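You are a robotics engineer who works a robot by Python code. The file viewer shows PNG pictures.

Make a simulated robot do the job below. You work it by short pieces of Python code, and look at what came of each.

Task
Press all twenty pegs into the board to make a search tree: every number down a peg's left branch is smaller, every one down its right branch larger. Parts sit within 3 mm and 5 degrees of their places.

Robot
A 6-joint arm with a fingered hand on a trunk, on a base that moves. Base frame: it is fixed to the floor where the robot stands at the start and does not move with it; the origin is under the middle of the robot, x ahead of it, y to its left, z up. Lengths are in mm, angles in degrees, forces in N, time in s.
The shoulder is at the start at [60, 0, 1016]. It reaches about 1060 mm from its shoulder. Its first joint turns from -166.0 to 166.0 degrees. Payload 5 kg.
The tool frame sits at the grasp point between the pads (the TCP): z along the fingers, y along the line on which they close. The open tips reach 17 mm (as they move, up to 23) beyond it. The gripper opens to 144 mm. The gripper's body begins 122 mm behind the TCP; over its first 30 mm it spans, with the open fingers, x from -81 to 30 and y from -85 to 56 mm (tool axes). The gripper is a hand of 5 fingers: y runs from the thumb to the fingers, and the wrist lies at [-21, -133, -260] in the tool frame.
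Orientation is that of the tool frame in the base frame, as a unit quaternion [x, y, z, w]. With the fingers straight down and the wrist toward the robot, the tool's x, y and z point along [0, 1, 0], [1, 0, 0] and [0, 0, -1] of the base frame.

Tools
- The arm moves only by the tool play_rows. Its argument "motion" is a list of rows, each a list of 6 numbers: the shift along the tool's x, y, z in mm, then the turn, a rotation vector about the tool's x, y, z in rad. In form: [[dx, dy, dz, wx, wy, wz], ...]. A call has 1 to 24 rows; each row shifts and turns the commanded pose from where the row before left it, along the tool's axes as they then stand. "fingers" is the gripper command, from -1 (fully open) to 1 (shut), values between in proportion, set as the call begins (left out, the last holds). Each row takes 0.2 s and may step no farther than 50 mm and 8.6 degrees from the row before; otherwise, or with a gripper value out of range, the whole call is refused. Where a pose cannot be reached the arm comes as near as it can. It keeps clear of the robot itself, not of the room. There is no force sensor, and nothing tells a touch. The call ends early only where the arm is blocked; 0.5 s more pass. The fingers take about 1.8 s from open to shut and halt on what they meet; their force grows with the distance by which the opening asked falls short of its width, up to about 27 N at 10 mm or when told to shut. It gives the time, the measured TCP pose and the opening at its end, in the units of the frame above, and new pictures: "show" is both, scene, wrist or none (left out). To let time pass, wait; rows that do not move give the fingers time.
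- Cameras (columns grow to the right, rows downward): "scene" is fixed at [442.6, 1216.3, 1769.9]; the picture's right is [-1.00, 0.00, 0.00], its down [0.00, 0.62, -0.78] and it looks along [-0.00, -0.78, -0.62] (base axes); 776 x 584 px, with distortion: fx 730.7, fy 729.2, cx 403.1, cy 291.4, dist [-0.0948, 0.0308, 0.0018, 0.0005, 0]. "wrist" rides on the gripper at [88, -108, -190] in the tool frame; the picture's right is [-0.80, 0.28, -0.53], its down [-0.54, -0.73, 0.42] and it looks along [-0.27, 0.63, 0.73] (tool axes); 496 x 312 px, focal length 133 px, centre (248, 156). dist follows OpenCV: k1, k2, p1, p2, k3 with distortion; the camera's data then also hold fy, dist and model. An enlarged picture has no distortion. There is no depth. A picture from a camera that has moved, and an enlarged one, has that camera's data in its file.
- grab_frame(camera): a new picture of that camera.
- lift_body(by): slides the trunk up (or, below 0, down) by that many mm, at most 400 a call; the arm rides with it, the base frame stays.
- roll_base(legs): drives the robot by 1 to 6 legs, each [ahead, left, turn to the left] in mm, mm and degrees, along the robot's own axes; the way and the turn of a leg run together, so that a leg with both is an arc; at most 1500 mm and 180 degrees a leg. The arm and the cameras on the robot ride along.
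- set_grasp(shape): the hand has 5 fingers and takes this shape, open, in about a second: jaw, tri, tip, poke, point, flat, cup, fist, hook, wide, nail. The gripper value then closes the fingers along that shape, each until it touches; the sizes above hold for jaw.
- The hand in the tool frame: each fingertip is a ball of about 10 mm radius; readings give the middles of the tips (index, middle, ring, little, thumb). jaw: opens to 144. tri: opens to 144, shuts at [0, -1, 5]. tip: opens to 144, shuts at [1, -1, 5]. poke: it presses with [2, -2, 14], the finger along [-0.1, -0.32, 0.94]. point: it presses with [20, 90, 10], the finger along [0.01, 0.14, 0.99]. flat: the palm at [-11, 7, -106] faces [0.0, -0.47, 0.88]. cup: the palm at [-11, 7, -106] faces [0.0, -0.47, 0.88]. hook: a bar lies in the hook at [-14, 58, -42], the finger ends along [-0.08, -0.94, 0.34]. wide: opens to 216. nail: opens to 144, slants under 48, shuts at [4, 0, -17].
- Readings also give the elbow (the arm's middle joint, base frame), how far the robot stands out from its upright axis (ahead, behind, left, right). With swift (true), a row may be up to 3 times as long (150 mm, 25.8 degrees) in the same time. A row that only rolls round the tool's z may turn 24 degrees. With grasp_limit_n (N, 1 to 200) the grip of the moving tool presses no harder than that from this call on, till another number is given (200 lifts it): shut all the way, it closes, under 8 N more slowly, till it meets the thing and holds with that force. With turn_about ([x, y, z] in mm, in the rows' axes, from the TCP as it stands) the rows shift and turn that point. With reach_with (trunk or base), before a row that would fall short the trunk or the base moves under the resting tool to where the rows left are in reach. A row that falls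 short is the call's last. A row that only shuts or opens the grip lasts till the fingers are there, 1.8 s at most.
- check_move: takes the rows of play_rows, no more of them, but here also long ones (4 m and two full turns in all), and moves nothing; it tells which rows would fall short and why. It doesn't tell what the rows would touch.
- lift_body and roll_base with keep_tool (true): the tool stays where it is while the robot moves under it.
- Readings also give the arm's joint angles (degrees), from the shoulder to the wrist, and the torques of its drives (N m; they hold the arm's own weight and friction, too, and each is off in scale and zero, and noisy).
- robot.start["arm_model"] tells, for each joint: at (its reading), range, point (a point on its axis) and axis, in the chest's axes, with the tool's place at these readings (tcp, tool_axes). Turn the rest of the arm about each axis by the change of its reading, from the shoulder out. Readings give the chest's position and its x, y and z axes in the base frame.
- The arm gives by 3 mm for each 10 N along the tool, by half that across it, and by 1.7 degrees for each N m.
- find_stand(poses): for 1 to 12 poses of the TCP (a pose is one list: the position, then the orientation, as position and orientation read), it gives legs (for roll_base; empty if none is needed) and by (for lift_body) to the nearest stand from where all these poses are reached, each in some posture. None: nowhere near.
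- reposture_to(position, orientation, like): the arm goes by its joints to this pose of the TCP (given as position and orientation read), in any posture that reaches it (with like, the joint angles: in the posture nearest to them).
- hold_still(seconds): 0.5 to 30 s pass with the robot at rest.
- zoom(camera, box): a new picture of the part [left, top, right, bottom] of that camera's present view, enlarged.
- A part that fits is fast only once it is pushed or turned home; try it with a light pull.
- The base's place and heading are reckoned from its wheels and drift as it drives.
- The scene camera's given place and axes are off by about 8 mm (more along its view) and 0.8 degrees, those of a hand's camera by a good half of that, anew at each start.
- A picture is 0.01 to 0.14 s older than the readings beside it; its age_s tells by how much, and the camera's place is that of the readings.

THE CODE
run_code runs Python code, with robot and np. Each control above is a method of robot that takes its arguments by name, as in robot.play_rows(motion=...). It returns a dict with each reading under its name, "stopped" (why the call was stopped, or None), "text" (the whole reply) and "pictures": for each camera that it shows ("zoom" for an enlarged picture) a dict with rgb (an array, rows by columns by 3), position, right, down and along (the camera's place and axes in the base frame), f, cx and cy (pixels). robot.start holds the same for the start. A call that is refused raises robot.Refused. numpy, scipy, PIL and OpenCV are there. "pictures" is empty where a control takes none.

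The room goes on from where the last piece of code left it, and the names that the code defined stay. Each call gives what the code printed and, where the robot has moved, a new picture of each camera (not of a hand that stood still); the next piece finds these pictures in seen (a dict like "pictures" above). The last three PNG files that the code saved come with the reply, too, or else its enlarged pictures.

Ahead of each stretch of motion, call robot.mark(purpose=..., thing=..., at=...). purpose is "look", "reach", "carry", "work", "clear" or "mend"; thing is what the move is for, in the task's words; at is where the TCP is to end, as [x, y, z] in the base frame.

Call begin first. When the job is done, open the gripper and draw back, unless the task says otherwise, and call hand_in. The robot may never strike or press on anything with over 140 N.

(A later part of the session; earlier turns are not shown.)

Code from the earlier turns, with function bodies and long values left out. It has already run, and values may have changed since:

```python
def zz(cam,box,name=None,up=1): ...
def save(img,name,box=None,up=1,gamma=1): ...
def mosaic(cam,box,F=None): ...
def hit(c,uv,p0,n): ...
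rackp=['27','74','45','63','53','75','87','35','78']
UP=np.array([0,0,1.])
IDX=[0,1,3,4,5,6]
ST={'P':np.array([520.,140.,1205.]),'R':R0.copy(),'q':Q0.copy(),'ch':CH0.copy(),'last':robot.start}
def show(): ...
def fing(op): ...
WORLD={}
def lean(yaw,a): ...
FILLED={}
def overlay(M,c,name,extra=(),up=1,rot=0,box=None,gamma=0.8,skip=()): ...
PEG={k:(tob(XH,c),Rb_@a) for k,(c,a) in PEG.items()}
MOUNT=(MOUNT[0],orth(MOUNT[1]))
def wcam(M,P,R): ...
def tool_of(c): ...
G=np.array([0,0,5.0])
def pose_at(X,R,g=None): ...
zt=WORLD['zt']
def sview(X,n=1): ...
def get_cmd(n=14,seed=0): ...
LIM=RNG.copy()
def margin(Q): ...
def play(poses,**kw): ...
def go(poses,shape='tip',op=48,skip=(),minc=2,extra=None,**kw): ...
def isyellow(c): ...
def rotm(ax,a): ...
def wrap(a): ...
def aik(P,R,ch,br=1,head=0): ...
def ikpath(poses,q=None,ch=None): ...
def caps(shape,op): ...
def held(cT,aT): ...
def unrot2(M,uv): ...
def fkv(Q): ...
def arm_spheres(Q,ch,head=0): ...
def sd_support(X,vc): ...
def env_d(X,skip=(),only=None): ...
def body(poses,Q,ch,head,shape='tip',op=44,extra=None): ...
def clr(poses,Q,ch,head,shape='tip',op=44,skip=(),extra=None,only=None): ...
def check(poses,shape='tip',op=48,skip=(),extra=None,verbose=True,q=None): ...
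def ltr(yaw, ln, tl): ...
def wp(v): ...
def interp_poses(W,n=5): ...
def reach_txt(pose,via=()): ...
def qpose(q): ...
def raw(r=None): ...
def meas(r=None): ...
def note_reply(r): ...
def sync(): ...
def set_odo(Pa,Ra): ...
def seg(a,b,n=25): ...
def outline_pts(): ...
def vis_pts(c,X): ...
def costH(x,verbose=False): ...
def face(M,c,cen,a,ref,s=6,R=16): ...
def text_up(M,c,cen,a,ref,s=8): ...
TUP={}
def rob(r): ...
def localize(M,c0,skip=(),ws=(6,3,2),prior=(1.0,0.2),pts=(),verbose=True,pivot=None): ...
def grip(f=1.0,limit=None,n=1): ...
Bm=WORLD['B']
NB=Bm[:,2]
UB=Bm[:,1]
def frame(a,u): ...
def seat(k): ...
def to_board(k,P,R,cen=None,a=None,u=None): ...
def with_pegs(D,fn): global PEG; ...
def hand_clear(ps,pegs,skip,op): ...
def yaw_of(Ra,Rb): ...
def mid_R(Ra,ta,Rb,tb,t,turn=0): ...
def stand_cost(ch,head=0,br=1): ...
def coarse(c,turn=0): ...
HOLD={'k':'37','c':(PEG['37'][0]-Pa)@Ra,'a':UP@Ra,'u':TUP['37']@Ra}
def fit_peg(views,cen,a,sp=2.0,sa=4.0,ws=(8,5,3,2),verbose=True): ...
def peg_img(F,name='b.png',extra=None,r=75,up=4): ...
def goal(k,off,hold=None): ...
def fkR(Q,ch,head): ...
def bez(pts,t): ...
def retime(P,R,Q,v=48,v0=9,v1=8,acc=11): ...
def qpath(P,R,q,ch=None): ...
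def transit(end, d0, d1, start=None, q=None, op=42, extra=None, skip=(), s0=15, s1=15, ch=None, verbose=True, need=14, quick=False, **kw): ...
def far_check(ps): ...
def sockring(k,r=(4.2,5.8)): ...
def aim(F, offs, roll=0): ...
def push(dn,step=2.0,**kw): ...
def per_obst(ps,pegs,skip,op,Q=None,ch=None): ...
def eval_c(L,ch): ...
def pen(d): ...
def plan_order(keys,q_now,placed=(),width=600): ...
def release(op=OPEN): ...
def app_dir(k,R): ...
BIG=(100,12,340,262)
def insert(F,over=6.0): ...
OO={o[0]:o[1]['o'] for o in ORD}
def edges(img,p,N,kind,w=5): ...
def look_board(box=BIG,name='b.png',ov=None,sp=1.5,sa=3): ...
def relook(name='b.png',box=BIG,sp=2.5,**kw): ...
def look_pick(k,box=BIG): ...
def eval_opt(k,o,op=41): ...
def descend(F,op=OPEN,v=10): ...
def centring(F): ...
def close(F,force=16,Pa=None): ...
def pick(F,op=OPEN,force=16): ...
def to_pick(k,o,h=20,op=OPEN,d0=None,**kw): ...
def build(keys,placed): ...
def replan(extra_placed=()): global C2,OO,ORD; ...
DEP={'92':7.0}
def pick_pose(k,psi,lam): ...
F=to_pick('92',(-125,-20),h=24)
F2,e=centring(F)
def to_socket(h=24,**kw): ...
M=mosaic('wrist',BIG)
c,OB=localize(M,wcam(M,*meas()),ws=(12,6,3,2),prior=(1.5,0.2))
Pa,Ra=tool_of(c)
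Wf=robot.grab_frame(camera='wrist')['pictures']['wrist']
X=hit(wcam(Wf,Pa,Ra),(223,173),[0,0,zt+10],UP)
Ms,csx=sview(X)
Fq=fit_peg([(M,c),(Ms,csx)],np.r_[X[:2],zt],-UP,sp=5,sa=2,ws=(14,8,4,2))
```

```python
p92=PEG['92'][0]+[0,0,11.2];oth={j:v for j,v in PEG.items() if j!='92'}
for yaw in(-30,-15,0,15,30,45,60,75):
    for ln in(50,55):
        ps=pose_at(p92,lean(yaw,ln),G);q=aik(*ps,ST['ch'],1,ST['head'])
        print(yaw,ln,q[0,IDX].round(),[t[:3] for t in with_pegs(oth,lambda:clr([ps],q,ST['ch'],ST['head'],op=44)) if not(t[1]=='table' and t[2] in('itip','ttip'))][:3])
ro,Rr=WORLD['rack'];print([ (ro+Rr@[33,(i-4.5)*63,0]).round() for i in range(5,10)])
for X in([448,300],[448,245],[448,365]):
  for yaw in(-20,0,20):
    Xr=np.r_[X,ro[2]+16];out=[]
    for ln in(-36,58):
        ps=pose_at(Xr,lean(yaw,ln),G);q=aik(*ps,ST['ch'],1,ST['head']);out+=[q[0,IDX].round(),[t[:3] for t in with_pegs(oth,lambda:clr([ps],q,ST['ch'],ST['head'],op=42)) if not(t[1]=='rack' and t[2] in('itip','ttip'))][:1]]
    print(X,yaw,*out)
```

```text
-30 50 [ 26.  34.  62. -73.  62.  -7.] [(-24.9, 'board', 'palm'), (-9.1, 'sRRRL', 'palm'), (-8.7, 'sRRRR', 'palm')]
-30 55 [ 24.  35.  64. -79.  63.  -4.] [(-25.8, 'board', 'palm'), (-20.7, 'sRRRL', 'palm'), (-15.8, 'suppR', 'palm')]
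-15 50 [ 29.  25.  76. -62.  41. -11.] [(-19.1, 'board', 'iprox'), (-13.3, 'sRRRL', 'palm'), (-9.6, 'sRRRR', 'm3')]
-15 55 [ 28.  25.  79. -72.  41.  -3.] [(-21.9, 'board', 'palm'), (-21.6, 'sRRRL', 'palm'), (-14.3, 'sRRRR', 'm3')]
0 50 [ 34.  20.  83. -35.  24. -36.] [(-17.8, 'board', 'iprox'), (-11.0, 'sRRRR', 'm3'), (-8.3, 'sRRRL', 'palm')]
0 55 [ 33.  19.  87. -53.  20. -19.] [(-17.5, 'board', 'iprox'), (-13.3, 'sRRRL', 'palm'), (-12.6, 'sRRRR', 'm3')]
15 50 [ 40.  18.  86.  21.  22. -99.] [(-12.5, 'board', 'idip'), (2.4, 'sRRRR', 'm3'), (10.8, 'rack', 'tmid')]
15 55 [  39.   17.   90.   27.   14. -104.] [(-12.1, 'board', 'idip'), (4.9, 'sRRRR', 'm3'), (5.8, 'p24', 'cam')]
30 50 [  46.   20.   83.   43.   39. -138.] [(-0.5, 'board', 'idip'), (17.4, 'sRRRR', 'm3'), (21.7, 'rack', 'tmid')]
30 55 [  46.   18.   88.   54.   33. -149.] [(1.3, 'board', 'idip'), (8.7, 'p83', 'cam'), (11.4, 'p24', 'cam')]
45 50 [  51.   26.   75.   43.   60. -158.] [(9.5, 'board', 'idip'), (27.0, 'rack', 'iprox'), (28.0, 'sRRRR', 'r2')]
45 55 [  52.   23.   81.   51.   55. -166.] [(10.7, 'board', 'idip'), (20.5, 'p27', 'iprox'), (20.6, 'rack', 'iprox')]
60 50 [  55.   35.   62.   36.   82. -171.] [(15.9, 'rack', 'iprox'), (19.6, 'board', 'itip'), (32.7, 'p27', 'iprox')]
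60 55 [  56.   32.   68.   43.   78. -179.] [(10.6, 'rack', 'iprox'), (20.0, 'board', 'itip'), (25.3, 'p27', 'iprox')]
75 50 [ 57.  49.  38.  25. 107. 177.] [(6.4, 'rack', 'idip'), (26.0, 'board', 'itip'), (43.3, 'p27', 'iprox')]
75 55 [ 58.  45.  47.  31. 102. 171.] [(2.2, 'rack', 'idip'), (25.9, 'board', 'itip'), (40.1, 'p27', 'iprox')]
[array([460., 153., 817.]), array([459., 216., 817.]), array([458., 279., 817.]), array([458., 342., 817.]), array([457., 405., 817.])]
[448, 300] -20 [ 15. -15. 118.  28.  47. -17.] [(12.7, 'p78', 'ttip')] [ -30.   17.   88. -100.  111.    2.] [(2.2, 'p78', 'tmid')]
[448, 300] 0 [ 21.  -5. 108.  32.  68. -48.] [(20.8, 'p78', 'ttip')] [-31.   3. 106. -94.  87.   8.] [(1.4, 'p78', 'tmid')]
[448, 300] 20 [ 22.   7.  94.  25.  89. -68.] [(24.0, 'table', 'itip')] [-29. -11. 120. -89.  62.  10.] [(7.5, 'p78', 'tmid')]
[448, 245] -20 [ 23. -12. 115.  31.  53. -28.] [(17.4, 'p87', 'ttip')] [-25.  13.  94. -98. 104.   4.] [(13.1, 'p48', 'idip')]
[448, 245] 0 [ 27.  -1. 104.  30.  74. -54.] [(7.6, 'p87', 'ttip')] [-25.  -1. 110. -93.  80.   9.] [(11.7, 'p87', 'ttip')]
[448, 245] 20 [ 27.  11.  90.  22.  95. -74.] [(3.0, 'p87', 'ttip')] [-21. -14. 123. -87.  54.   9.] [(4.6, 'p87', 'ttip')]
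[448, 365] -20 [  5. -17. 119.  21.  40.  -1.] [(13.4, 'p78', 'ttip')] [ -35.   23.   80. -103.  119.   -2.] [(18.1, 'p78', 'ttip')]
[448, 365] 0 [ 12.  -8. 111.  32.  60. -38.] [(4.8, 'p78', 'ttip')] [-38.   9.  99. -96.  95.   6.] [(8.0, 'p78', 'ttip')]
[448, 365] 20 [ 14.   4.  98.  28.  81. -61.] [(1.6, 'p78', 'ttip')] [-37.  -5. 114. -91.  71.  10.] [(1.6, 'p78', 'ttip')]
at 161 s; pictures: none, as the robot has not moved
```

```python
import inspect
np.set_printoptions(precision=2,suppress=True,linewidth=170)
for k in PEG: print(k,PEG[k][0],PEG[k][1],TUP.get(k))
print(rackp,FILLED,DEP,G,OO)
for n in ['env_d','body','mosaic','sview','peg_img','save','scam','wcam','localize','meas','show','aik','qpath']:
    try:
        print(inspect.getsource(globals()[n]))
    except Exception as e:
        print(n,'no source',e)
r=robot.grab_frame(camera='scene');from PIL import Image
Image.fromarray(r['pictures']['scene']['rgb']).save('a.png')
r=robot.grab_frame(camera='wrist');Image.fromarray(r['pictures']['wrist']['rgb']).resize((992,624)).save('b.png')
```

```text
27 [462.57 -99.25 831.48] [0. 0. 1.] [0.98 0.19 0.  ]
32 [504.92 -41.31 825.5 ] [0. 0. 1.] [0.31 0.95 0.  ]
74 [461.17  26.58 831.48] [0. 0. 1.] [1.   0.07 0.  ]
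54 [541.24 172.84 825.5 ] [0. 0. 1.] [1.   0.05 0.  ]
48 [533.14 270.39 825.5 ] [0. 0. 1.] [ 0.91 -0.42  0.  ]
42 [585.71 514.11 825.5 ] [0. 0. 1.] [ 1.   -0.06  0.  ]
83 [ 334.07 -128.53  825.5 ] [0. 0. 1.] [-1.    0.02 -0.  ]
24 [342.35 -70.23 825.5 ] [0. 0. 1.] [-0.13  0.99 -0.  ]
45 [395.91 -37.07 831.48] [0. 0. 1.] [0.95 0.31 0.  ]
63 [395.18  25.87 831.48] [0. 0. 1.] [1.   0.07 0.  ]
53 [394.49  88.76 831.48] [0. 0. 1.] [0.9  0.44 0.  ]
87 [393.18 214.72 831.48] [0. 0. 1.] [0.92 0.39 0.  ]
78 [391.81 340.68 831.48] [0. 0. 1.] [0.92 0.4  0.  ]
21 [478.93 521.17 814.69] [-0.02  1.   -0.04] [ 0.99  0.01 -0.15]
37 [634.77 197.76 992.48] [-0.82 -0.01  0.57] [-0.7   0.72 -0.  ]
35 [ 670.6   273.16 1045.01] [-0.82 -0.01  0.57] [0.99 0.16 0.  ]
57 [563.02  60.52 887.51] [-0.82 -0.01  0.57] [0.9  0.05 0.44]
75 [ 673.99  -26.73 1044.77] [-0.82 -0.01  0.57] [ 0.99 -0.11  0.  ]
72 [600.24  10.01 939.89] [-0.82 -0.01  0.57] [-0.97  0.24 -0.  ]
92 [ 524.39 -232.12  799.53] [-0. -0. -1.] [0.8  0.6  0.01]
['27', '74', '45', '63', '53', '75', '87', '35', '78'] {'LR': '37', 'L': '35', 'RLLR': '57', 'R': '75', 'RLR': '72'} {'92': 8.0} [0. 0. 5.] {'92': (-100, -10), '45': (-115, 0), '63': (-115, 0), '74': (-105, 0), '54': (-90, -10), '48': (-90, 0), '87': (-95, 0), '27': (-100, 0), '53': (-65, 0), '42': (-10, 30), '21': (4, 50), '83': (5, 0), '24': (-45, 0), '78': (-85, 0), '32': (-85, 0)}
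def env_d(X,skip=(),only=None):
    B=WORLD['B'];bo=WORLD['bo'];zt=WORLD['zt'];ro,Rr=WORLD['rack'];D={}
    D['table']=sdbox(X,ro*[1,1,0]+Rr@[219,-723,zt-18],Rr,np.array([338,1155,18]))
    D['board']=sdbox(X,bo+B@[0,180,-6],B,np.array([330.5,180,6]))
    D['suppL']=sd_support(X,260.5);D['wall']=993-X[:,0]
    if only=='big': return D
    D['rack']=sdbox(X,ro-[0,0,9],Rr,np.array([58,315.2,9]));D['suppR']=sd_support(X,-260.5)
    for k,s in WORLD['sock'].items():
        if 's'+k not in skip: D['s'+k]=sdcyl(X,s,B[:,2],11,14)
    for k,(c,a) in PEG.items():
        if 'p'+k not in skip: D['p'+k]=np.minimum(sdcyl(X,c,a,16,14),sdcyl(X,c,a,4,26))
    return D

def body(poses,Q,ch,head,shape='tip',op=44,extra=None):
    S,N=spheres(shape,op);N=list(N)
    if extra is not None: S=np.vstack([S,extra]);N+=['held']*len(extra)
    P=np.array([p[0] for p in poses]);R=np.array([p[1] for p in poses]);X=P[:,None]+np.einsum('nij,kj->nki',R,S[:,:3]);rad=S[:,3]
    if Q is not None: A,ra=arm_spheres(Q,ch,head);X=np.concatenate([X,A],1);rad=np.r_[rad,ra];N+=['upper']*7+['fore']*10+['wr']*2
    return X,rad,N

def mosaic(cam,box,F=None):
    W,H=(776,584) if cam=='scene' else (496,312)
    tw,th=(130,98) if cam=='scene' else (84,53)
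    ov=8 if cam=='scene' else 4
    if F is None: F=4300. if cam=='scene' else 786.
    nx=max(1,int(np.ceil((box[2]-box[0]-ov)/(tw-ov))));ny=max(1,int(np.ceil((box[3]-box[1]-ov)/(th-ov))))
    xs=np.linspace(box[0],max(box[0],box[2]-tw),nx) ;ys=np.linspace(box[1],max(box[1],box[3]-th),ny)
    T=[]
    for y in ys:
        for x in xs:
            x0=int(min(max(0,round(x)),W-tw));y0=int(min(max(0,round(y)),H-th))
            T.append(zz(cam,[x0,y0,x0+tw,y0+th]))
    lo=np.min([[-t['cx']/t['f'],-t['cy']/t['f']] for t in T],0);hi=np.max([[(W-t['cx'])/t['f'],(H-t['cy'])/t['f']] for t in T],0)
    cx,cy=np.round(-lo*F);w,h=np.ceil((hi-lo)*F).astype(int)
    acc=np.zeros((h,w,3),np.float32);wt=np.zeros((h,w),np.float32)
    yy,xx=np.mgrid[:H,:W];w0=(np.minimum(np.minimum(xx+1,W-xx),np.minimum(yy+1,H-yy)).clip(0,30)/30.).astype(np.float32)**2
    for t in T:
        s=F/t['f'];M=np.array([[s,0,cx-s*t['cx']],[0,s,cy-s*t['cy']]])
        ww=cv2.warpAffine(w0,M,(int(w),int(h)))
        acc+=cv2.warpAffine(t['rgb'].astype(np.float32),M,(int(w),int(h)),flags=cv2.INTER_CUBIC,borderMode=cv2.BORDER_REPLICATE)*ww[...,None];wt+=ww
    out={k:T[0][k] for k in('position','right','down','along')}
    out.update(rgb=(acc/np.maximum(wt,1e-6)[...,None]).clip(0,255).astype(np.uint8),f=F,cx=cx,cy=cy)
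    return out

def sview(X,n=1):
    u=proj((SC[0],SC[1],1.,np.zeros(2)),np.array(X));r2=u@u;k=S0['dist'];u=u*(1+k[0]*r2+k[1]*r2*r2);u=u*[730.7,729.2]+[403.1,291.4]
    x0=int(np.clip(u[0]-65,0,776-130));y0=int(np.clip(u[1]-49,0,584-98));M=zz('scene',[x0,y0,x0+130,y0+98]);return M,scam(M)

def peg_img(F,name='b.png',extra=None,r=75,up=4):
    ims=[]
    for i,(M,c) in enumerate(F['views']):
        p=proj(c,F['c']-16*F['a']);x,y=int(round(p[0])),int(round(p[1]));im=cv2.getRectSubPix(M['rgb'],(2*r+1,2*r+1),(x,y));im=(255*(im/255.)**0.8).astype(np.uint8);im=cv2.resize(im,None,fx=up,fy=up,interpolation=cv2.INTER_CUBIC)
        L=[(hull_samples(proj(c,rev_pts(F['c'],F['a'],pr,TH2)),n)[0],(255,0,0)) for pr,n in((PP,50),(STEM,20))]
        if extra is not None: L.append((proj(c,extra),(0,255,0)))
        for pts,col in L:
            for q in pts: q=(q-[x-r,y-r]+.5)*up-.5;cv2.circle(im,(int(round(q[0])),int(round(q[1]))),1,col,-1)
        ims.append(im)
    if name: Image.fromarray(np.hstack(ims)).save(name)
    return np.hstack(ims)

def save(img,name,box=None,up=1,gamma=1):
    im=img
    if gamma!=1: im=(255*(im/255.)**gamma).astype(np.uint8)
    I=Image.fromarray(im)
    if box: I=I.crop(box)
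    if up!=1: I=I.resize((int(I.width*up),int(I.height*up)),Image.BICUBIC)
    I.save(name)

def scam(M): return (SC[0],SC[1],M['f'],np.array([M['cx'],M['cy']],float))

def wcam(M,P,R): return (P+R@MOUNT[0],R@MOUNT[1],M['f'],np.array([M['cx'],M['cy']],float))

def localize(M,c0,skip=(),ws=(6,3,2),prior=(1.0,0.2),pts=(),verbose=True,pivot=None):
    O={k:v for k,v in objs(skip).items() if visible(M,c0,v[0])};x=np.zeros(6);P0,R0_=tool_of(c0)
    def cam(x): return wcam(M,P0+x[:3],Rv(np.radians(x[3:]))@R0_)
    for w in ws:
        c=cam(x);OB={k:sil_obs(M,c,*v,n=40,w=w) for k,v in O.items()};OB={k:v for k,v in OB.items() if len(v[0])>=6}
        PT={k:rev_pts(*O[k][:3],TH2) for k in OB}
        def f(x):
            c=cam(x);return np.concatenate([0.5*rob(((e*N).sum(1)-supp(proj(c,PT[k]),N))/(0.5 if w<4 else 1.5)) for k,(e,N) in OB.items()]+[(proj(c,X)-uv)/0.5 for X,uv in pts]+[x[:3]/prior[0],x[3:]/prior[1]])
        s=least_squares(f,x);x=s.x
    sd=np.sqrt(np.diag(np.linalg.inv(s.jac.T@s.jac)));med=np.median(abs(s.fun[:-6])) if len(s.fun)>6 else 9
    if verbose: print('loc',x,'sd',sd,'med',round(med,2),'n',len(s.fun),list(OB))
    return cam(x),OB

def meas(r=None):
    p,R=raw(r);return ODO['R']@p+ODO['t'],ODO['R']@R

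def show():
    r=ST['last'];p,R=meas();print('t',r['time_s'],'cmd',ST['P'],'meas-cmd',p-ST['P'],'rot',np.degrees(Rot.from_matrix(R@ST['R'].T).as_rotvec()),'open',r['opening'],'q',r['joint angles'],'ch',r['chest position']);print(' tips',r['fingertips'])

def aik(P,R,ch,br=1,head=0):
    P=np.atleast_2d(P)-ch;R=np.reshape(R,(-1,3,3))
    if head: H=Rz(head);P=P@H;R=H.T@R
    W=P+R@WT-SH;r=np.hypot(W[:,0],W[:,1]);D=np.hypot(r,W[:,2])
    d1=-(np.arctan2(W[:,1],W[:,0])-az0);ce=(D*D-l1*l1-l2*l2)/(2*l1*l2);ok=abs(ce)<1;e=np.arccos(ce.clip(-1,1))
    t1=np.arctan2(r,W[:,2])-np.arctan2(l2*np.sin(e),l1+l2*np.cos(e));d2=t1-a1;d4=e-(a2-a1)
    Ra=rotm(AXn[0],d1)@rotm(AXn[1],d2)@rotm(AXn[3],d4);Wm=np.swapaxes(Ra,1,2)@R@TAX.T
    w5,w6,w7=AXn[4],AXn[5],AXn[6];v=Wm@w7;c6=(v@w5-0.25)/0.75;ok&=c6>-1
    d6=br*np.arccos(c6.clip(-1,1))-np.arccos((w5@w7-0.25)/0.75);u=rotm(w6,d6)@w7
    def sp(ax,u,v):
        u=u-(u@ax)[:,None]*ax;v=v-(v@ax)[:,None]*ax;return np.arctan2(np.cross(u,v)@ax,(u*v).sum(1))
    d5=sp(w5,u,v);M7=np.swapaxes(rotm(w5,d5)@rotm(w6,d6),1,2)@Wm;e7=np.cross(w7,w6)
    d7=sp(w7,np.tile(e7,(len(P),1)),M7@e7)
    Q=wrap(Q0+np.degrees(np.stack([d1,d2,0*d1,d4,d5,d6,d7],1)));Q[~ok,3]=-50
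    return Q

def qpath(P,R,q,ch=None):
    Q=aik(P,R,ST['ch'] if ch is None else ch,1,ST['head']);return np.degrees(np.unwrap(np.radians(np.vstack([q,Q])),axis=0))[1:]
at 161 s; pictures: a.png, b.png
```

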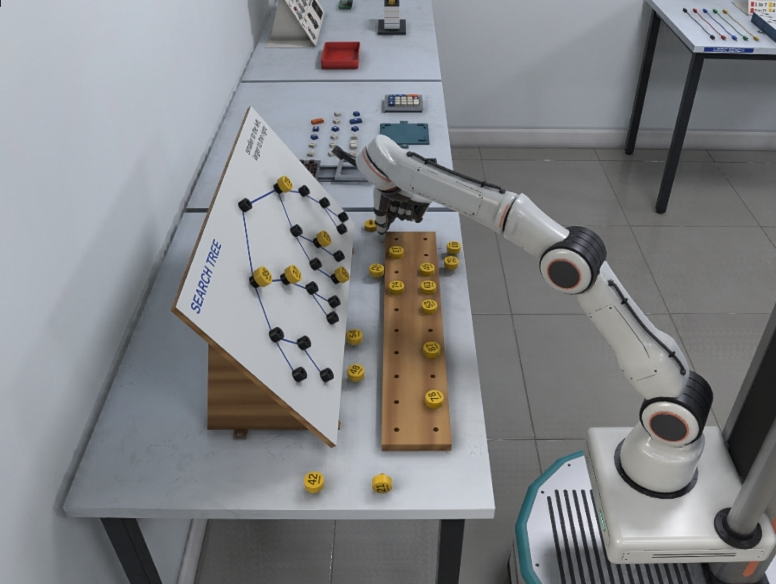

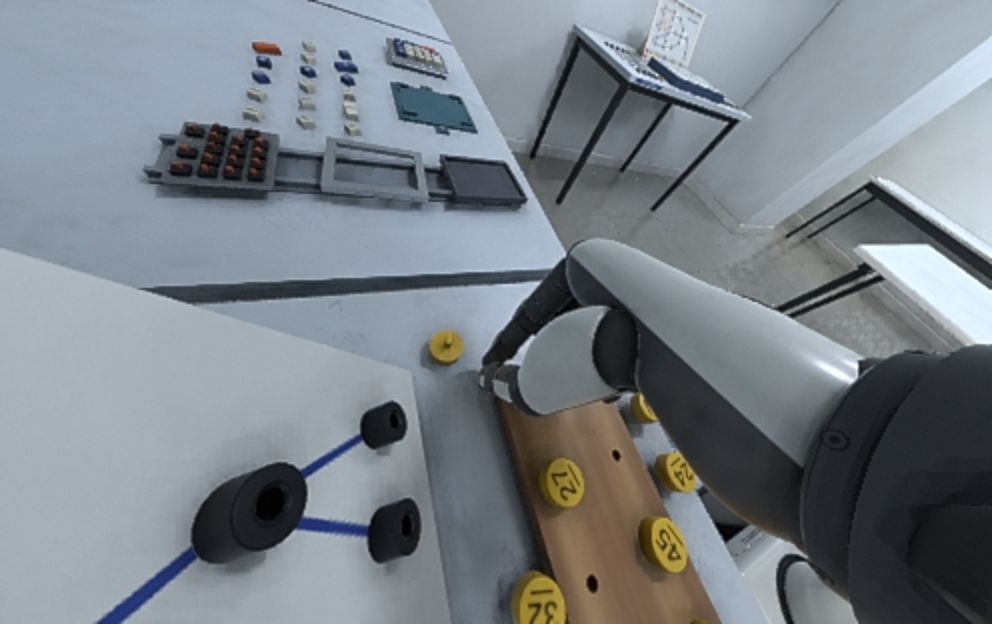

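```python
c92=PEG['92'][0];others={j:v for j,v in PEG.items() if j!='92'}
for yaw in (30,36,42,45,48,52):
  for lam in (46,50,54,58):
    p=pose_at(c92+[0,0,11.2],lean(yaw,lam),G);q=aik(*p,ST['ch'],1,ST['head'])
    b=with_pegs(others,lambda:clr([p],q,ST['ch'],ST['head'],op=43))
    print(yaw,lam,q[0,IDX].round(),round(margin(q)),[t[:3] for t in b[:3]])
```

```text
30 46 [  47.   22.   79.   36.   44. -132.] 40 [(-1.5, 'board', 'idip'), (0.7, 'table', 'itip'), (15.4, 'sRRRR', 'm3')]
30 50 [  46.   20.   83.   43.   39. -138.] 34 [(-0.3, 'board', 'idip'), (0.8, 'table', 'itip'), (17.4, 'sRRRR', 'm3')]
30 54 [  46.   18.   87.   52.   34. -147.] 25 [(0.8, 'table', 'itip'), (1.0, 'board', 'idip'), (11.7, 'p83', 'cam')]
30 58 [  46.   17.   91.   63.   30. -158.] 14 [(0.8, 'table', 'itip'), (1.1, 'p83', 'cam'), (2.6, 'board', 'idip')]
36 46 [  49.   24.   76.   38.   52. -141.] 31 [(0.7, 'table', 'itip'), (2.9, 'board', 'idip'), (20.6, 'sRRRR', 'm3')]
36 50 [  49.   22.   81.   44.   47. -147.] 25 [(0.8, 'table', 'itip'), (4.1, 'board', 'idip'), (22.7, 'sRRRR', 'r2')]
36 54 [  48.   20.   85.   52.   43. -155.] 17 [(0.8, 'table', 'itip'), (5.4, 'board', 'idip'), (10.2, 'p83', 'cam')]
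36 58 [  48.   19.   89.   61.   39. -165.] 7 [(-1.9, 'p83', 'cam'), (0.8, 'table', 'itip'), (6.8, 'board', 'idip')]
42 46 [  50.   26.   72.   37.   60. -148.] 24 [(0.7, 'table', 'itip'), (6.9, 'board', 'idip'), (25.0, 'sRRRR', 'r2')]
42 50 [  51.   24.   77.   44.   55. -155.] 17 [(0.8, 'table', 'itip'), (7.9, 'board', 'idip'), (26.1, 'sRRRR', 'r2')]
42 54 [  51.   22.   82.   51.   52. -162.] 10 [(0.8, 'table', 'itip'), (9.0, 'board', 'idip'), (17.0, 'p83', 'cam')]
42 58 [  51.   21.   86.   58.   49. -170.] 2 [(0.8, 'table', 'itip'), (7.5, 'p83', 'cam'), (10.0, 'board', 'idip')]
45 46 [  51.   28.   70.   37.   64. -152.] 20 [(0.7, 'table', 'itip'), (8.7, 'board', 'idip'), (26.5, 'sRRRR', 'r2')]
45 50 [  51.   26.   75.   43.   60. -158.] 14 [(0.8, 'table', 'itip'), (9.7, 'board', 'idip'), (27.0, 'rack', 'iprox')]
45 54 [  52.   24.   80.   50.   56. -165.] 7 [(0.8, 'table', 'itip'), (10.7, 'board', 'idip'), (21.9, 'rack', 'iprox')]
45 58 [  52.   22.   84.   57.   53. -172.] 0 [(0.8, 'table', 'itip'), (11.7, 'board', 'idip'), (14.3, 'p27', 'iprox')]
48 46 [  52.   29.   68.   36.   68. -155.] 17 [(0.7, 'table', 'itip'), (10.5, 'board', 'idip'), (28.2, 'sRRRR', 'r2')]
48 50 [  52.   27.   73.   42.   64. -161.] 11 [(0.8, 'table', 'itip'), (11.5, 'board', 'idip'), (24.5, 'rack', 'iprox')]
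48 54 [  52.   25.   78.   48.   60. -167.] 5 [(0.8, 'table', 'itip'), (12.5, 'board', 'idip'), (19.6, 'rack', 'iprox')]
48 58 [  53.   24.   82.   55.   58. -175.] -3 [(0.8, 'table', 'itip'), (13.5, 'board', 'idip'), (14.2, 'p27', 'iprox')]
52 46 [  53.   32.   64.   34.   74. -159.] 13 [(0.7, 'table', 'itip'), (13.2, 'board', 'idip'), (25.8, 'rack', 'iprox')]
52 50 [  53.   29.   70.   40.   70. -165.] 7 [(0.8, 'table', 'itip'), (14.2, 'board', 'idip'), (21.5, 'rack', 'iprox')]
52 54 [  54.   27.   75.   46.   66. -171.] 1 [(0.8, 'table', 'itip'), (15.1, 'board', 'idip'), (16.7, 'rack', 'iprox')]
52 58 [  54.   26.   79.   52.   64. -178.] -6 [(0.8, 'table', 'itip'), (11.8, 'rack', 'iprox'), (15.3, 'p27', 'iprox')]
at 161 s; pictures: none, as the robot has not moved
```

```python
zt=WORLD['zt'];ro,Rr=WORLD['rack'];print(ro,Rr,WORLD['bo'])
Rp=lean(45,50);Pp,_=pose_at(c92+[0,0,11.2],Rp,G);cT=(c92-Pp)@Rp;aT=(-UP)@Rp;print(cT,aT)
def surf(x,y):
    l=(np.array([x,y,0])-ro*[1,1,0])@Rr
    if abs(l[0])<58-14 and abs(l[1])<315-14: return ro[2],'rack'
    if abs(l[0])>58+19 or abs(l[1])>315+19: return zt,'table'
    return None,None
cand=[]
for x in np.arange(340,640,12.):
  for y in np.arange(-270,530,15.):
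    z,w=surf(x,y)
    if z is None: continue
    mid=np.array([x,y,z+16])
    D=with_pegs(others,lambda:env_d(mid[None]))
    if min(v[0] for k,v in D.items() if k not in('table','rack'))<36: continue
    for yaw in range(-180,180,10): cand.append((x,y,z,yaw,w))
print(len(cand))
def laypose(x,y,z,yaw,ll=-38,lr=58):
    R=lean(yaw,ll);a=R@aT;mid=np.array([x,y,z+16.2]);cen=mid+7*a;P=cen-R@cT
    ah=np.array([-np.sin(np.radians(yaw)),np.cos(np.radians(yaw)),0]);R2=lean(yaw,lr);P2=pose_at(mid+1*ah,R2,G)[0]
    return (P,R),(P2,R2),a
LP=[laypose(*c[:4]) for c in cand];print(LP[0][2],cand[0])
Q1=aik(np.array([l[0][0] for l in LP]),np.array([l[0][1] for l in LP]),ST['ch'],1,ST['head']);Q2=aik(np.array([l[1][0] for l in LP]),np.array([l[1][1] for l in LP]),ST['ch'],1,ST['head'])
def okq(Q): 
    mg=np.minimum(Q-LIM[:,0],LIM[:,1]-Q);return (mg[:,[0,4,5,6]].min(1)>8)&(Q[:,1]>-17)&(Q[:,3]>20)&(Q[:,3]<141)&(Q[:,5]>12)
ii=np.where(okq(Q1)&okq(Q2))[0];print(len(ii))
res=[]
for ch_ in np.array_split(ii,max(1,len(ii)//300)):
    A=per_obst([LP[i][0] for i in ch_],others,(),42,Q1[ch_],ST['ch']);B_=per_obst([LP[i][1] for i in ch_],others,(),42,Q2[ch_],ST['ch'])
    a=np.min(list(A.values()),0);b=np.min(list(B_.values()),0)
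    res+=[(i,a[j],b[j]) for j,i in enumerate(ch_) if min(a[j],b[j])>5]
print(len(res))
qp=aik(Pp,Rp,ST['ch'],1,ST['head'])[0]
res.sort(key=lambda r:np.hypot(cand[r[0]][0]-524,cand[r[0]][1]+232)/200*1.0+np.abs(Q1[r[0]]-qp).max()/64+np.abs(Q1[r[0]]-Q2[r[0]]).max()/64)
for i,a,b in res[:30]: print(cand[i],round(a,1),round(b,1),Q1[i,IDX].round(),Q2[i,IDX].round())
```

```text
[427.23 120.69 817.47] [[ 1.   -0.01  0.  ]
 [ 0.01  1.    0.  ]
 [ 0.    0.    1.  ]] [557.48 120.72 831.65]
[ 8.58  0.   12.2 ] [0.77 0.   0.64]
15156
[ 0.   -1.   -0.03] (np.float64(340.0), np.float64(-270.0), np.float64(799.5276226413491), -180, 'table')
2087
539
(np.float64(436.0), np.float64(-180.0), np.float64(817.467862329244), -10, 'rack') 18.5 10.8 [ 60.  55.  22.  11. 120. -69.] [ 28.   5. 103. -80.  34.   5.]
(np.float64(460.0), np.float64(-165.0), np.float64(817.467862329244), -10, 'rack') 18.7 9.5 [ 58.  55.  23.  12. 117. -66.] [ 25.   8. 100. -81.  37.   5.]
(np.float64(424.0), np.float64(-180.0), np.float64(817.467862329244), -10, 'rack') 18.5 10.8 [ 61.  52.  29.  11. 118. -71.] [ 28.   4. 105. -80.  33.   5.]
(np.float64(448.0), np.float64(-165.0), np.float64(817.467862329244), -10, 'rack') 18.5 10.6 [ 59.  51.  30.  13. 115. -68.] [ 26.   6. 102. -81.  36.   5.]
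(np.float64(412.0), np.float64(-180.0), np.float64(817.467862329244), -10, 'rack') 18.5 10.8 [ 62.  49.  34.  12. 118. -72.] [ 29.   2. 107. -80.  32.   5.]
(np.float64(436.0), np.float64(-165.0), np.float64(817.467862329244), -10, 'rack') 18.5 10.8 [ 60.  48.  35.  13. 115. -69.] [ 26.   4. 104. -81.  36.   6.]
(np.float64(400.0), np.float64(-180.0), np.float64(817.467862329244), -10, 'rack') 18.5 10.8 [ 63.  47.  37.  12. 117. -74.] [ 30.   0. 109. -80.  31.   5.]
(np.float64(424.0), np.float64(-165.0), np.float64(817.467862329244), -10, 'rack') 18.5 10.8 [ 61.  46.  39.  13. 114. -71.] [ 27.   3. 106. -81.  35.   6.]
(np.float64(388.0), np.float64(-180.0), np.float64(817.467862329244), -10, 'rack') 18.5 8.0 [ 64.  45.  41.  12. 117. -75.] [ 31.  -1. 110. -80.  31.   5.]
(np.float64(412.0), np.float64(-165.0), np.float64(817.467862329244), -10, 'rack') 18.5 10.8 [ 61.  44.  42.  14. 114. -72.] [ 28.   1. 108. -81.  34.   6.]
(np.float64(448.0), np.float64(-150.0), np.float64(817.467862329244), -10, 'rack') 18.5 9.5 [ 58.  46.  39.  15. 111. -68.] [ 24.   5. 103. -82.  38.   6.]
(np.float64(436.0), np.float64(-150.0), np.float64(817.467862329244), -10, 'rack') 18.5 10.8 [ 59.  44.  42.  15. 111. -70.] [ 24.   3. 105. -82.  37.   6.]
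(np.float64(400.0), np.float64(-165.0), np.float64(817.467862329244), -10, 'rack') 18.5 9.2 [ 62.  42.  45.  14. 114. -74.] [ 28.  -1. 110. -81.  33.   6.]
(np.float64(424.0), np.float64(-150.0), np.float64(817.467862329244), -10, 'rack') 18.5 7.6 [ 60.  42.  45.  15. 111. -71.] [ 25.   2. 107. -82.  37.   7.]
(np.float64(388.0), np.float64(-165.0), np.float64(817.467862329244), -10, 'rack') 16.0 5.5 [ 63.  41.  47.  13. 114. -75.] [ 29.  -2. 112. -81.  32.   6.]
(np.float64(412.0), np.float64(-150.0), np.float64(817.467862329244), -10, 'rack') 18.5 5.5 [ 61.  40.  48.  15. 111. -72.] [ 26.  -0. 109. -82.  36.   7.]
(np.float64(400.0), np.float64(-150.0), np.float64(817.467862329244), -10, 'rack') 13.9 5.8 [ 62.  39.  51.  15. 111. -74.] [ 26.  -2. 111. -82.  35.   7.]
(np.float64(448.0), np.float64(-180.0), np.float64(817.467862329244), -20, 'rack') 18.5 11.1 [ 60.  42.  46.  19. 100. -60.] [ 24.  12.  95. -84.  49.   5.]
(np.float64(472.0), np.float64(-165.0), np.float64(817.467862329244), -20, 'rack') 18.7 9.7 [ 58.  42.  46.  20.  97. -57.] [ 21.  15.  91. -84.  52.   5.]
(np.float64(388.0), np.float64(-255.0), np.float64(799.5276226413491), -20, 'table') 18.5 8.0 [ 67.  57.  22.  13. 115. -65.] [ 34.  10. 100. -84.  37.   9.]
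(np.float64(436.0), np.float64(-180.0), np.float64(817.467862329244), -20, 'rack') 18.5 10.8 [ 61.  40.  49.  20. 100. -61.] [ 24.  10.  97. -84.  49.   6.]
(np.float64(460.0), np.float64(-165.0), np.float64(817.467862329244), -20, 'rack') 18.5 14.6 [ 58.  40.  49.  20.  97. -58.] [ 22.  13.  93. -84.  52.   5.]
(np.float64(388.0), np.float64(-240.0), np.float64(799.5276226413491), -20, 'table') 18.5 6.3 [ 67.  50.  35.  15. 110. -66.] [ 33.   9. 101. -85.  38.   9.]
(np.float64(424.0), np.float64(-180.0), np.float64(817.467862329244), -20, 'rack') 18.5 10.1 [ 62.  39.  51.  20. 100. -62.] [ 25.   9.  99. -84.  48.   6.]
(np.float64(448.0), np.float64(-165.0), np.float64(817.467862329244), -20, 'rack') 18.5 10.6 [ 59.  38.  52.  21.  97. -60.] [ 22.  11.  96. -85.  51.   6.]
(np.float64(376.0), np.float64(-255.0), np.float64(799.5276226413491), -20, 'table') 18.5 10.8 [ 68.  54.  28.  13. 114. -67.] [ 35.   9. 101. -84.  36.   9.]
(np.float64(436.0), np.float64(-165.0), np.float64(817.467862329244), -20, 'rack') 18.5 9.4 [ 60.  37.  54.  21.  98. -61.] [ 23.   9.  98. -85.  50.   6.]
(np.float64(412.0), np.float64(-180.0), np.float64(817.467862329244), -20, 'rack') 18.5 10.8 [ 63.  37.  53.  20. 100. -64.] [ 25.   7. 101. -85.  47.   7.]
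(np.float64(376.0), np.float64(-240.0), np.float64(799.5276226413491), -20, 'table') 18.5 10.3 [ 68.  48.  38.  16. 110. -68.] [ 34.   7. 103. -85.  37.  10.]
(np.float64(364.0), np.float64(-255.0), np.float64(799.5276226413491), -20, 'table') 18.5 10.8 [ 69.  52.  32.  14. 114. -69.] [ 36.   7. 103. -84.  35.  10.]
at 161 s; pictures: none, as the robot has not moved
```

```python
d92=UP+0.35*np.array([np.cos(np.radians(135)),np.sin(np.radians(135)),0]);print(Rp[:,2],Rp[:,1])
for d in (UP, UP+0.3*np.array([-1,0,0]),UP+0.3*np.array([0,-1,0]),-Rp[:,2]):
    d=d/np.linalg.norm(d)
    b=clr([(Pp+h*d,Rp) for h in(0,5,10,20,35)],None,None,0,op=43);print(d,[t[:3] for t in b[:4]])
hov=(Pp+32*UP,Rp)
T=transit(hov,UP,UP,op=43,s0=22,s1=6,v0=8,v1=9)
print(far_check(T['ps']));print(np.array([p[0] for p in T['ps']])[::3]);print(T['Q'][::4][:,IDX].round())
(Pl,Rl),(Pr,Rr2),al=laypose(432,-162,ro[2],-20)
ex=held(cT,aT)
T2=with_pegs(others,lambda:transit((Pl+8*UP,Rl),UP,UP,start=(Pp,Rp),q=qp,op=28,extra=ex,s0=22,s1=12,v0=6,v1=6))
print(np.array([p[0] for p in T2['ps']])[::3]);print(T2['Q'][::4][:,IDX].round())
```

```text
[ 0.54 -0.54 -0.64] [0.71 0.71 0.  ]
[0. 0. 1.] [(0.8, 'table', 'itip'), (4.0, 'board', 'itip'), (6.7, 'p92', 'ttip'), (23.8, 'sRRRR', 'm3')]
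[-0.29  0.    0.96] [(0.8, 'table', 'itip'), (6.7, 'p92', 'ttip'), (8.6, 'board', 'idip'), (27.0, 'rack', 'iprox')]
[ 0.   -0.29  0.96] [(0.8, 'table', 'itip'), (4.7, 'board', 'itip'), (6.7, 'p92', 'ttip'), (25.7, 'sRRRR', 'm3')]
[-0.54  0.54  0.64] [(0.8, 'table', 'itip'), (6.7, 'p92', 'ttip'), (9.7, 'board', 'idip'), (27.0, 'rack', 'iprox')]
transit 28 rows slack 2.2 mode 1 95 [90, 0, 110] margin 18 q6min 26 end q [  51.   25.   71.   39.   62. -154.] clr [13. 36. 53. 65. 77. 83. 70. 55. 40. 20.  8.]
True
[[ 490.11 -196.46  836.71]
 [ 497.53 -197.8   896.74]
 [ 516.32 -202.25  943.43]
 [ 530.73 -207.33  967.46]
 [ 539.28 -212.61  975.71]
 [ 541.66 -217.39  970.79]
 [ 540.33 -220.64  960.27]
 [ 535.2  -224.53  937.34]
 [ 524.79 -228.6   887.32]
 [ 521.68 -229.41  845.94]]
[[  30.   38.   45.  -69.  106.   66.]
 [  29.   40.   38.  -73.  110.   59.]
 [  28.   38.   36.  -74.  105.   50.]
 [  27.   33.   43.  -72.   90.   44.]
 [  28.   25.   55.  -65.   68.   36.]
 [  31.   19.   66.  -52.   44.   19.]
 [  37.   15.   72.  -15.   27.  -26.]
 [  43.   16.   74.   30.   32.  -92.]
 [  48.   20.   72.   40.   48. -127.]
 [  51.   24.   71.   39.   60. -147.]
 [  51.   25.   71.   39.   63. -154.]]
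transit 18 rows slack 1.0 mode 1 25 [0, 0, 0] margin 14 q6min 60 end q [ 60.  36.  54.  20.  98. -61.] clr [-1. 12. 19. 32. 33. 30. 31. 32. 30. 24. 11.]
[[ 521.68 -229.41  819.75]
 [ 515.13 -225.11  850.16]
 [ 492.7  -210.36  863.46]
 [ 468.32 -194.34  870.22]
 [ 444.62 -178.76  871.44]
 [ 429.9  -169.09  861.06]]
[[  51.   26.   75.   43.   60. -158.]
 [  51.   25.   72.   39.   62. -153.]
 [  52.   26.   68.   35.   65. -142.]
 [  52.   28.   63.   30.   70. -128.]
 [  53.   30.   58.   25.   77. -114.]
 [  54.   32.   53.   21.   84. -100.]
 [  56.   34.   49.   19.   91.  -87.]
 [  58.   35.   48.   18.   96.  -77.]
 [  59.   36.   49.   18.   99.  -68.]
 [  60.   36.   51.   19.  100.  -62.]
 [  60.   36.   54.   20.   99.  -61.]]
at 161 s; pictures: scene, wrist
```

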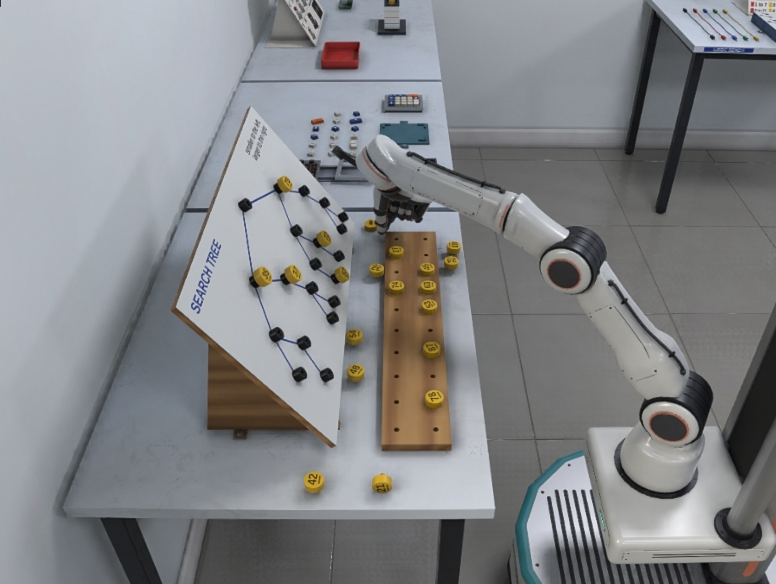

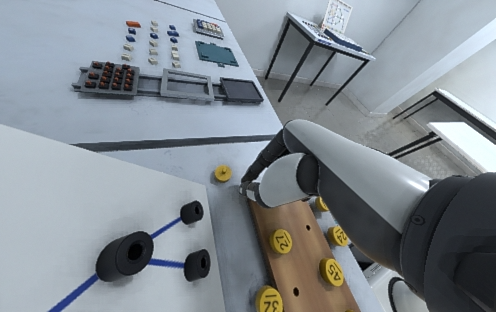

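```python
d92=np.array([-0.35,0.15,1]);d92/=np.linalg.norm(d92);hov=(Pp+32*d92,Rp)
T=transit(hov,UP,d92,op=43,s0=22,s1=6,v0=8,v1=9);assert T['slack']>-1.5 and far_check(T['ps'])
robot.mark(purpose='mend',thing='peg 92',at=hov[0].tolist());go(T['ps'],op=43,minc=1,fingers=fing(43));show()
M=mosaic('wrist',(60,12,340,280));c,OB=localize(M,wcam(M,*meas()),ws=(12,6,3,2),prior=(1.5,0.2));Pa,Ra=tool_of(c);print('act-cmd',Pa-ST['P'])
overlay(M,c,'a.png')
Ms,csx=sview(c92);F=fit_peg([(M,c),(Ms,csx)],*PEG['92'],sp=1.5,sa=1);peg_img(F,'b.png',r=90,up=3);print(F['c'],F['a'])
```

```text
transit 28 rows slack 8.1 mode 1 95 [90, 0, 110] margin 17 q6min 23 end q [  52.   23.   74.   40.   62. -155.] clr [13. 36. 55. 70. 84. 95. 85. 73. 49. 33. 17.]
28 rows dq 15.0 qmin [  27.   11.   37.  -74.   23. -155.] qmax [ 52.  40.  81.  43. 110.  64.] [(15.6, 'board', 'itip', 27), (17.1, 'rack', 'ttip', 0), (20.5, 'p92', 'itip', 27), (20.9, 'table', 'itip', 0), (32.6, 'sRRRR', 'idip', 25)]
t 168.1 cmd [ 511.21 -224.93  843.85] meas-cmd [ 1.23 -1.23 -0.85] rot [ 0.11 -0.24  0.05] open 43.6 q [52.2, 23.7, 0.0, 74.1, 40.5, 62.5, -156.0] ch [-144.1, 261.8, 735.4]
 tips [[0.2, 31.7, 5.2], [-13.0, -7.1, -67.4], [-35.4, -10.2, -79.1], [-50.8, -11.1, -88.4], [0.3, -33.5, 5.0]]
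loc [-0.77  0.15  0.55 -0.05  0.08  0.15] sd [0.03 0.03 0.07 0.02 0.03 0.01] med 0.3 n 344 ['sRL', 'sRLL', 'sRLRR', 'sRRRL', 'p27', 'p32', 'p83', 'p57', 'p72', 'p92']
act-cmd [ 0.46 -1.07 -0.3 ]
peg dx [-0.03  0.03 -0.1   0.36  0.1 ] sd [0.1  0.06 0.05 0.23 0.23] tip sd 0.12 med 0.24 n [92, 20, 54, 0]
[ 524.32 -232.09  799.43] [-0.01  0.   -1.  ]
at 168 s; pictures: scene, wrist, a.png, b.png
```

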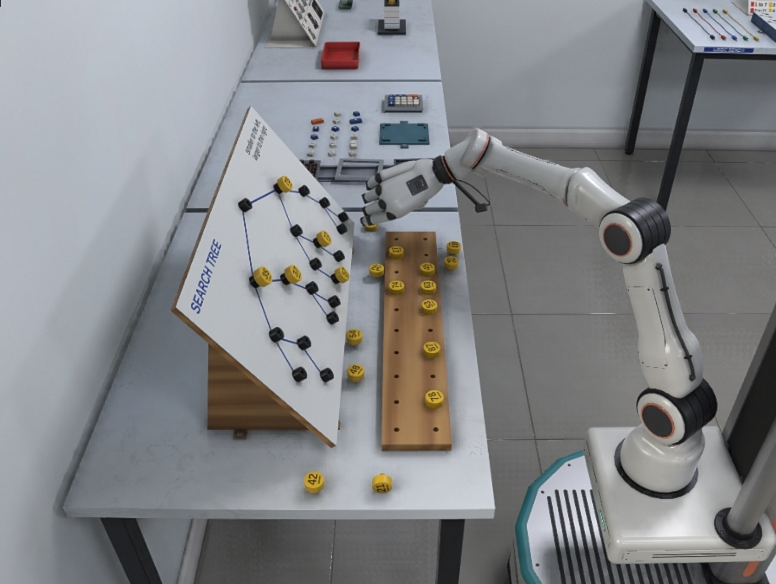

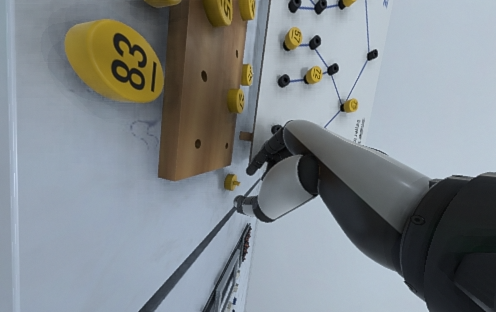

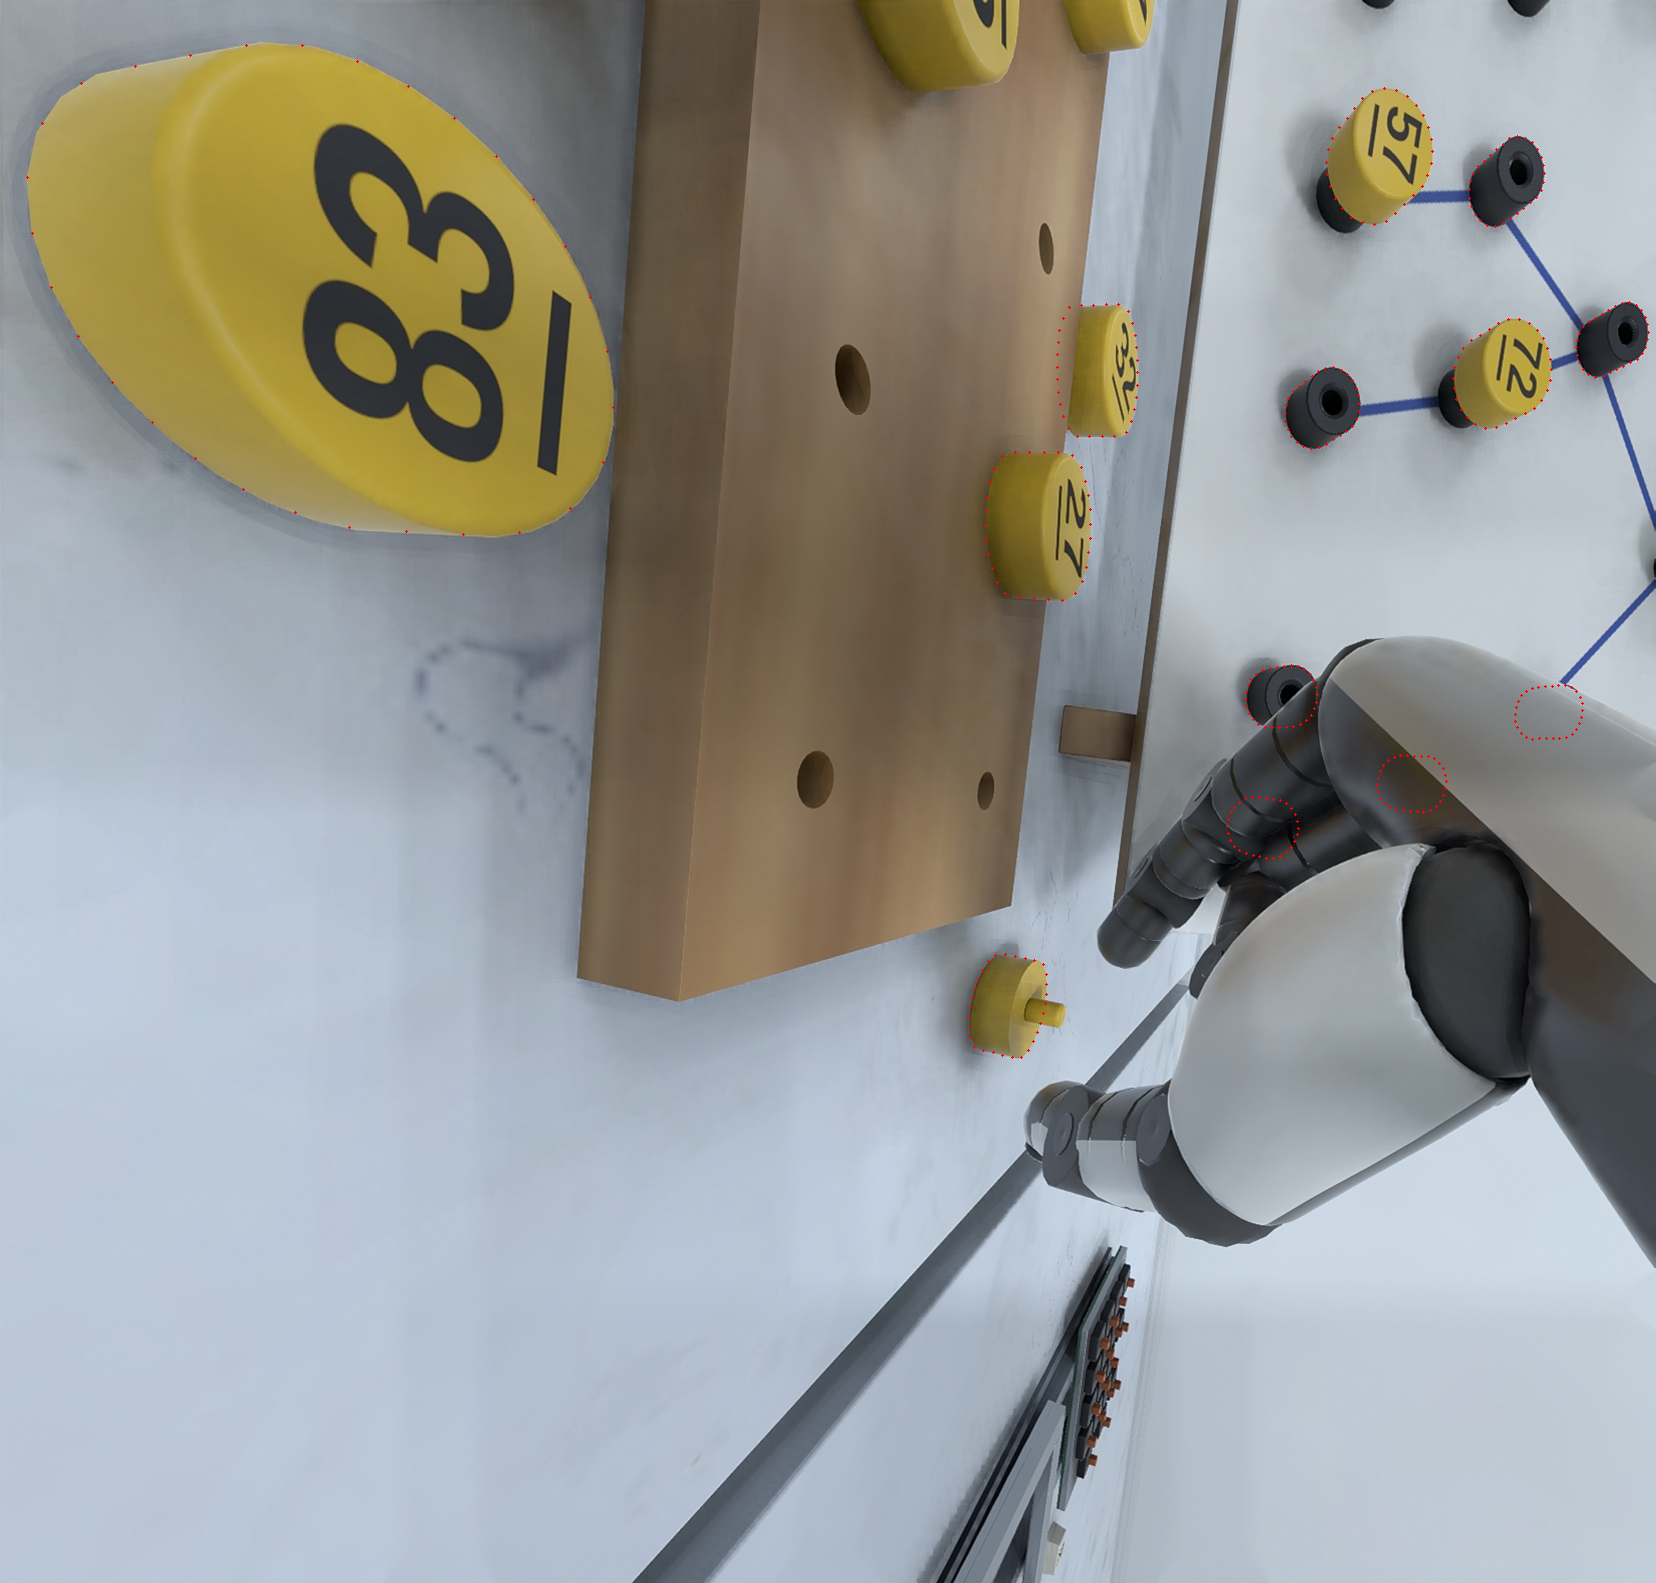

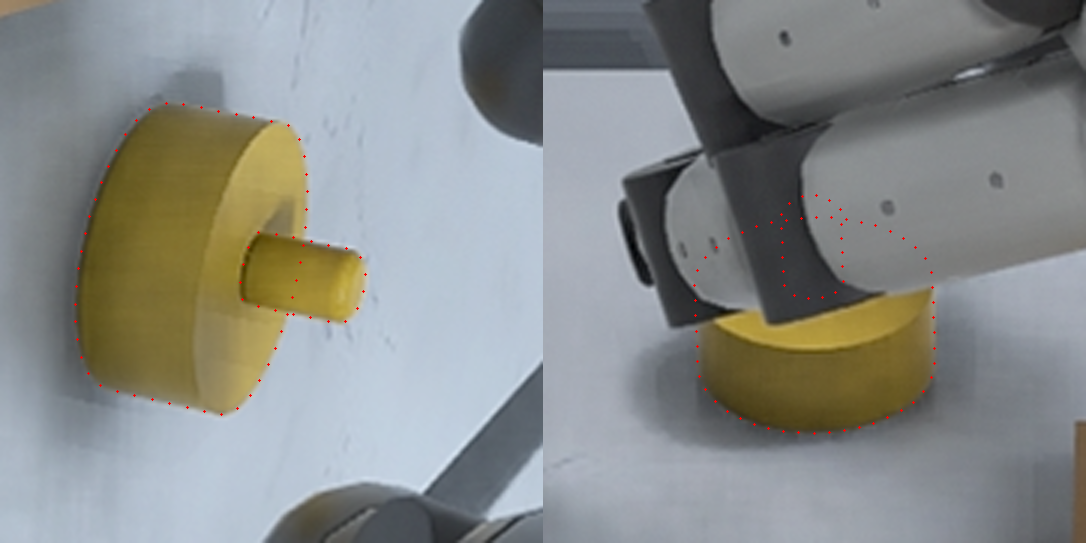

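```python
print('cam now',c[0],'cam at pick',Pp+Rp@MOUNT[0],PEG['83'][0])
print([x for x in caps('tip',43) if 'cam' in x[0]])
print([t[:3] for t in clr([(Pp,Rp)],qp[None],ST['ch'],ST['head'],op=43)[:8]])
Z=zz('scene',[420,140,550,238]);save(Z['rgb'],'a.png')
```

```text
cam now [ 286.09 -159.07  898.8 ] cam at pick [ 296.48 -161.64  869.75] [ 334.07 -128.53  825.5 ]
[('cam', (90, -112, -198), (97, -126, -216), 24, 26)]
[(0.8, 'table', 'itip'), (6.7, 'p92', 'ttip'), (9.7, 'board', 'idip'), (27.0, 'rack', 'iprox'), (28.0, 'sRRRR', 'r2'), (30.8, 'p27', 'iprox'), (33.8, 'suppR', 'idip'), (34.4, 'p83', 'cam')]
at 168 s; pictures: a.png
```

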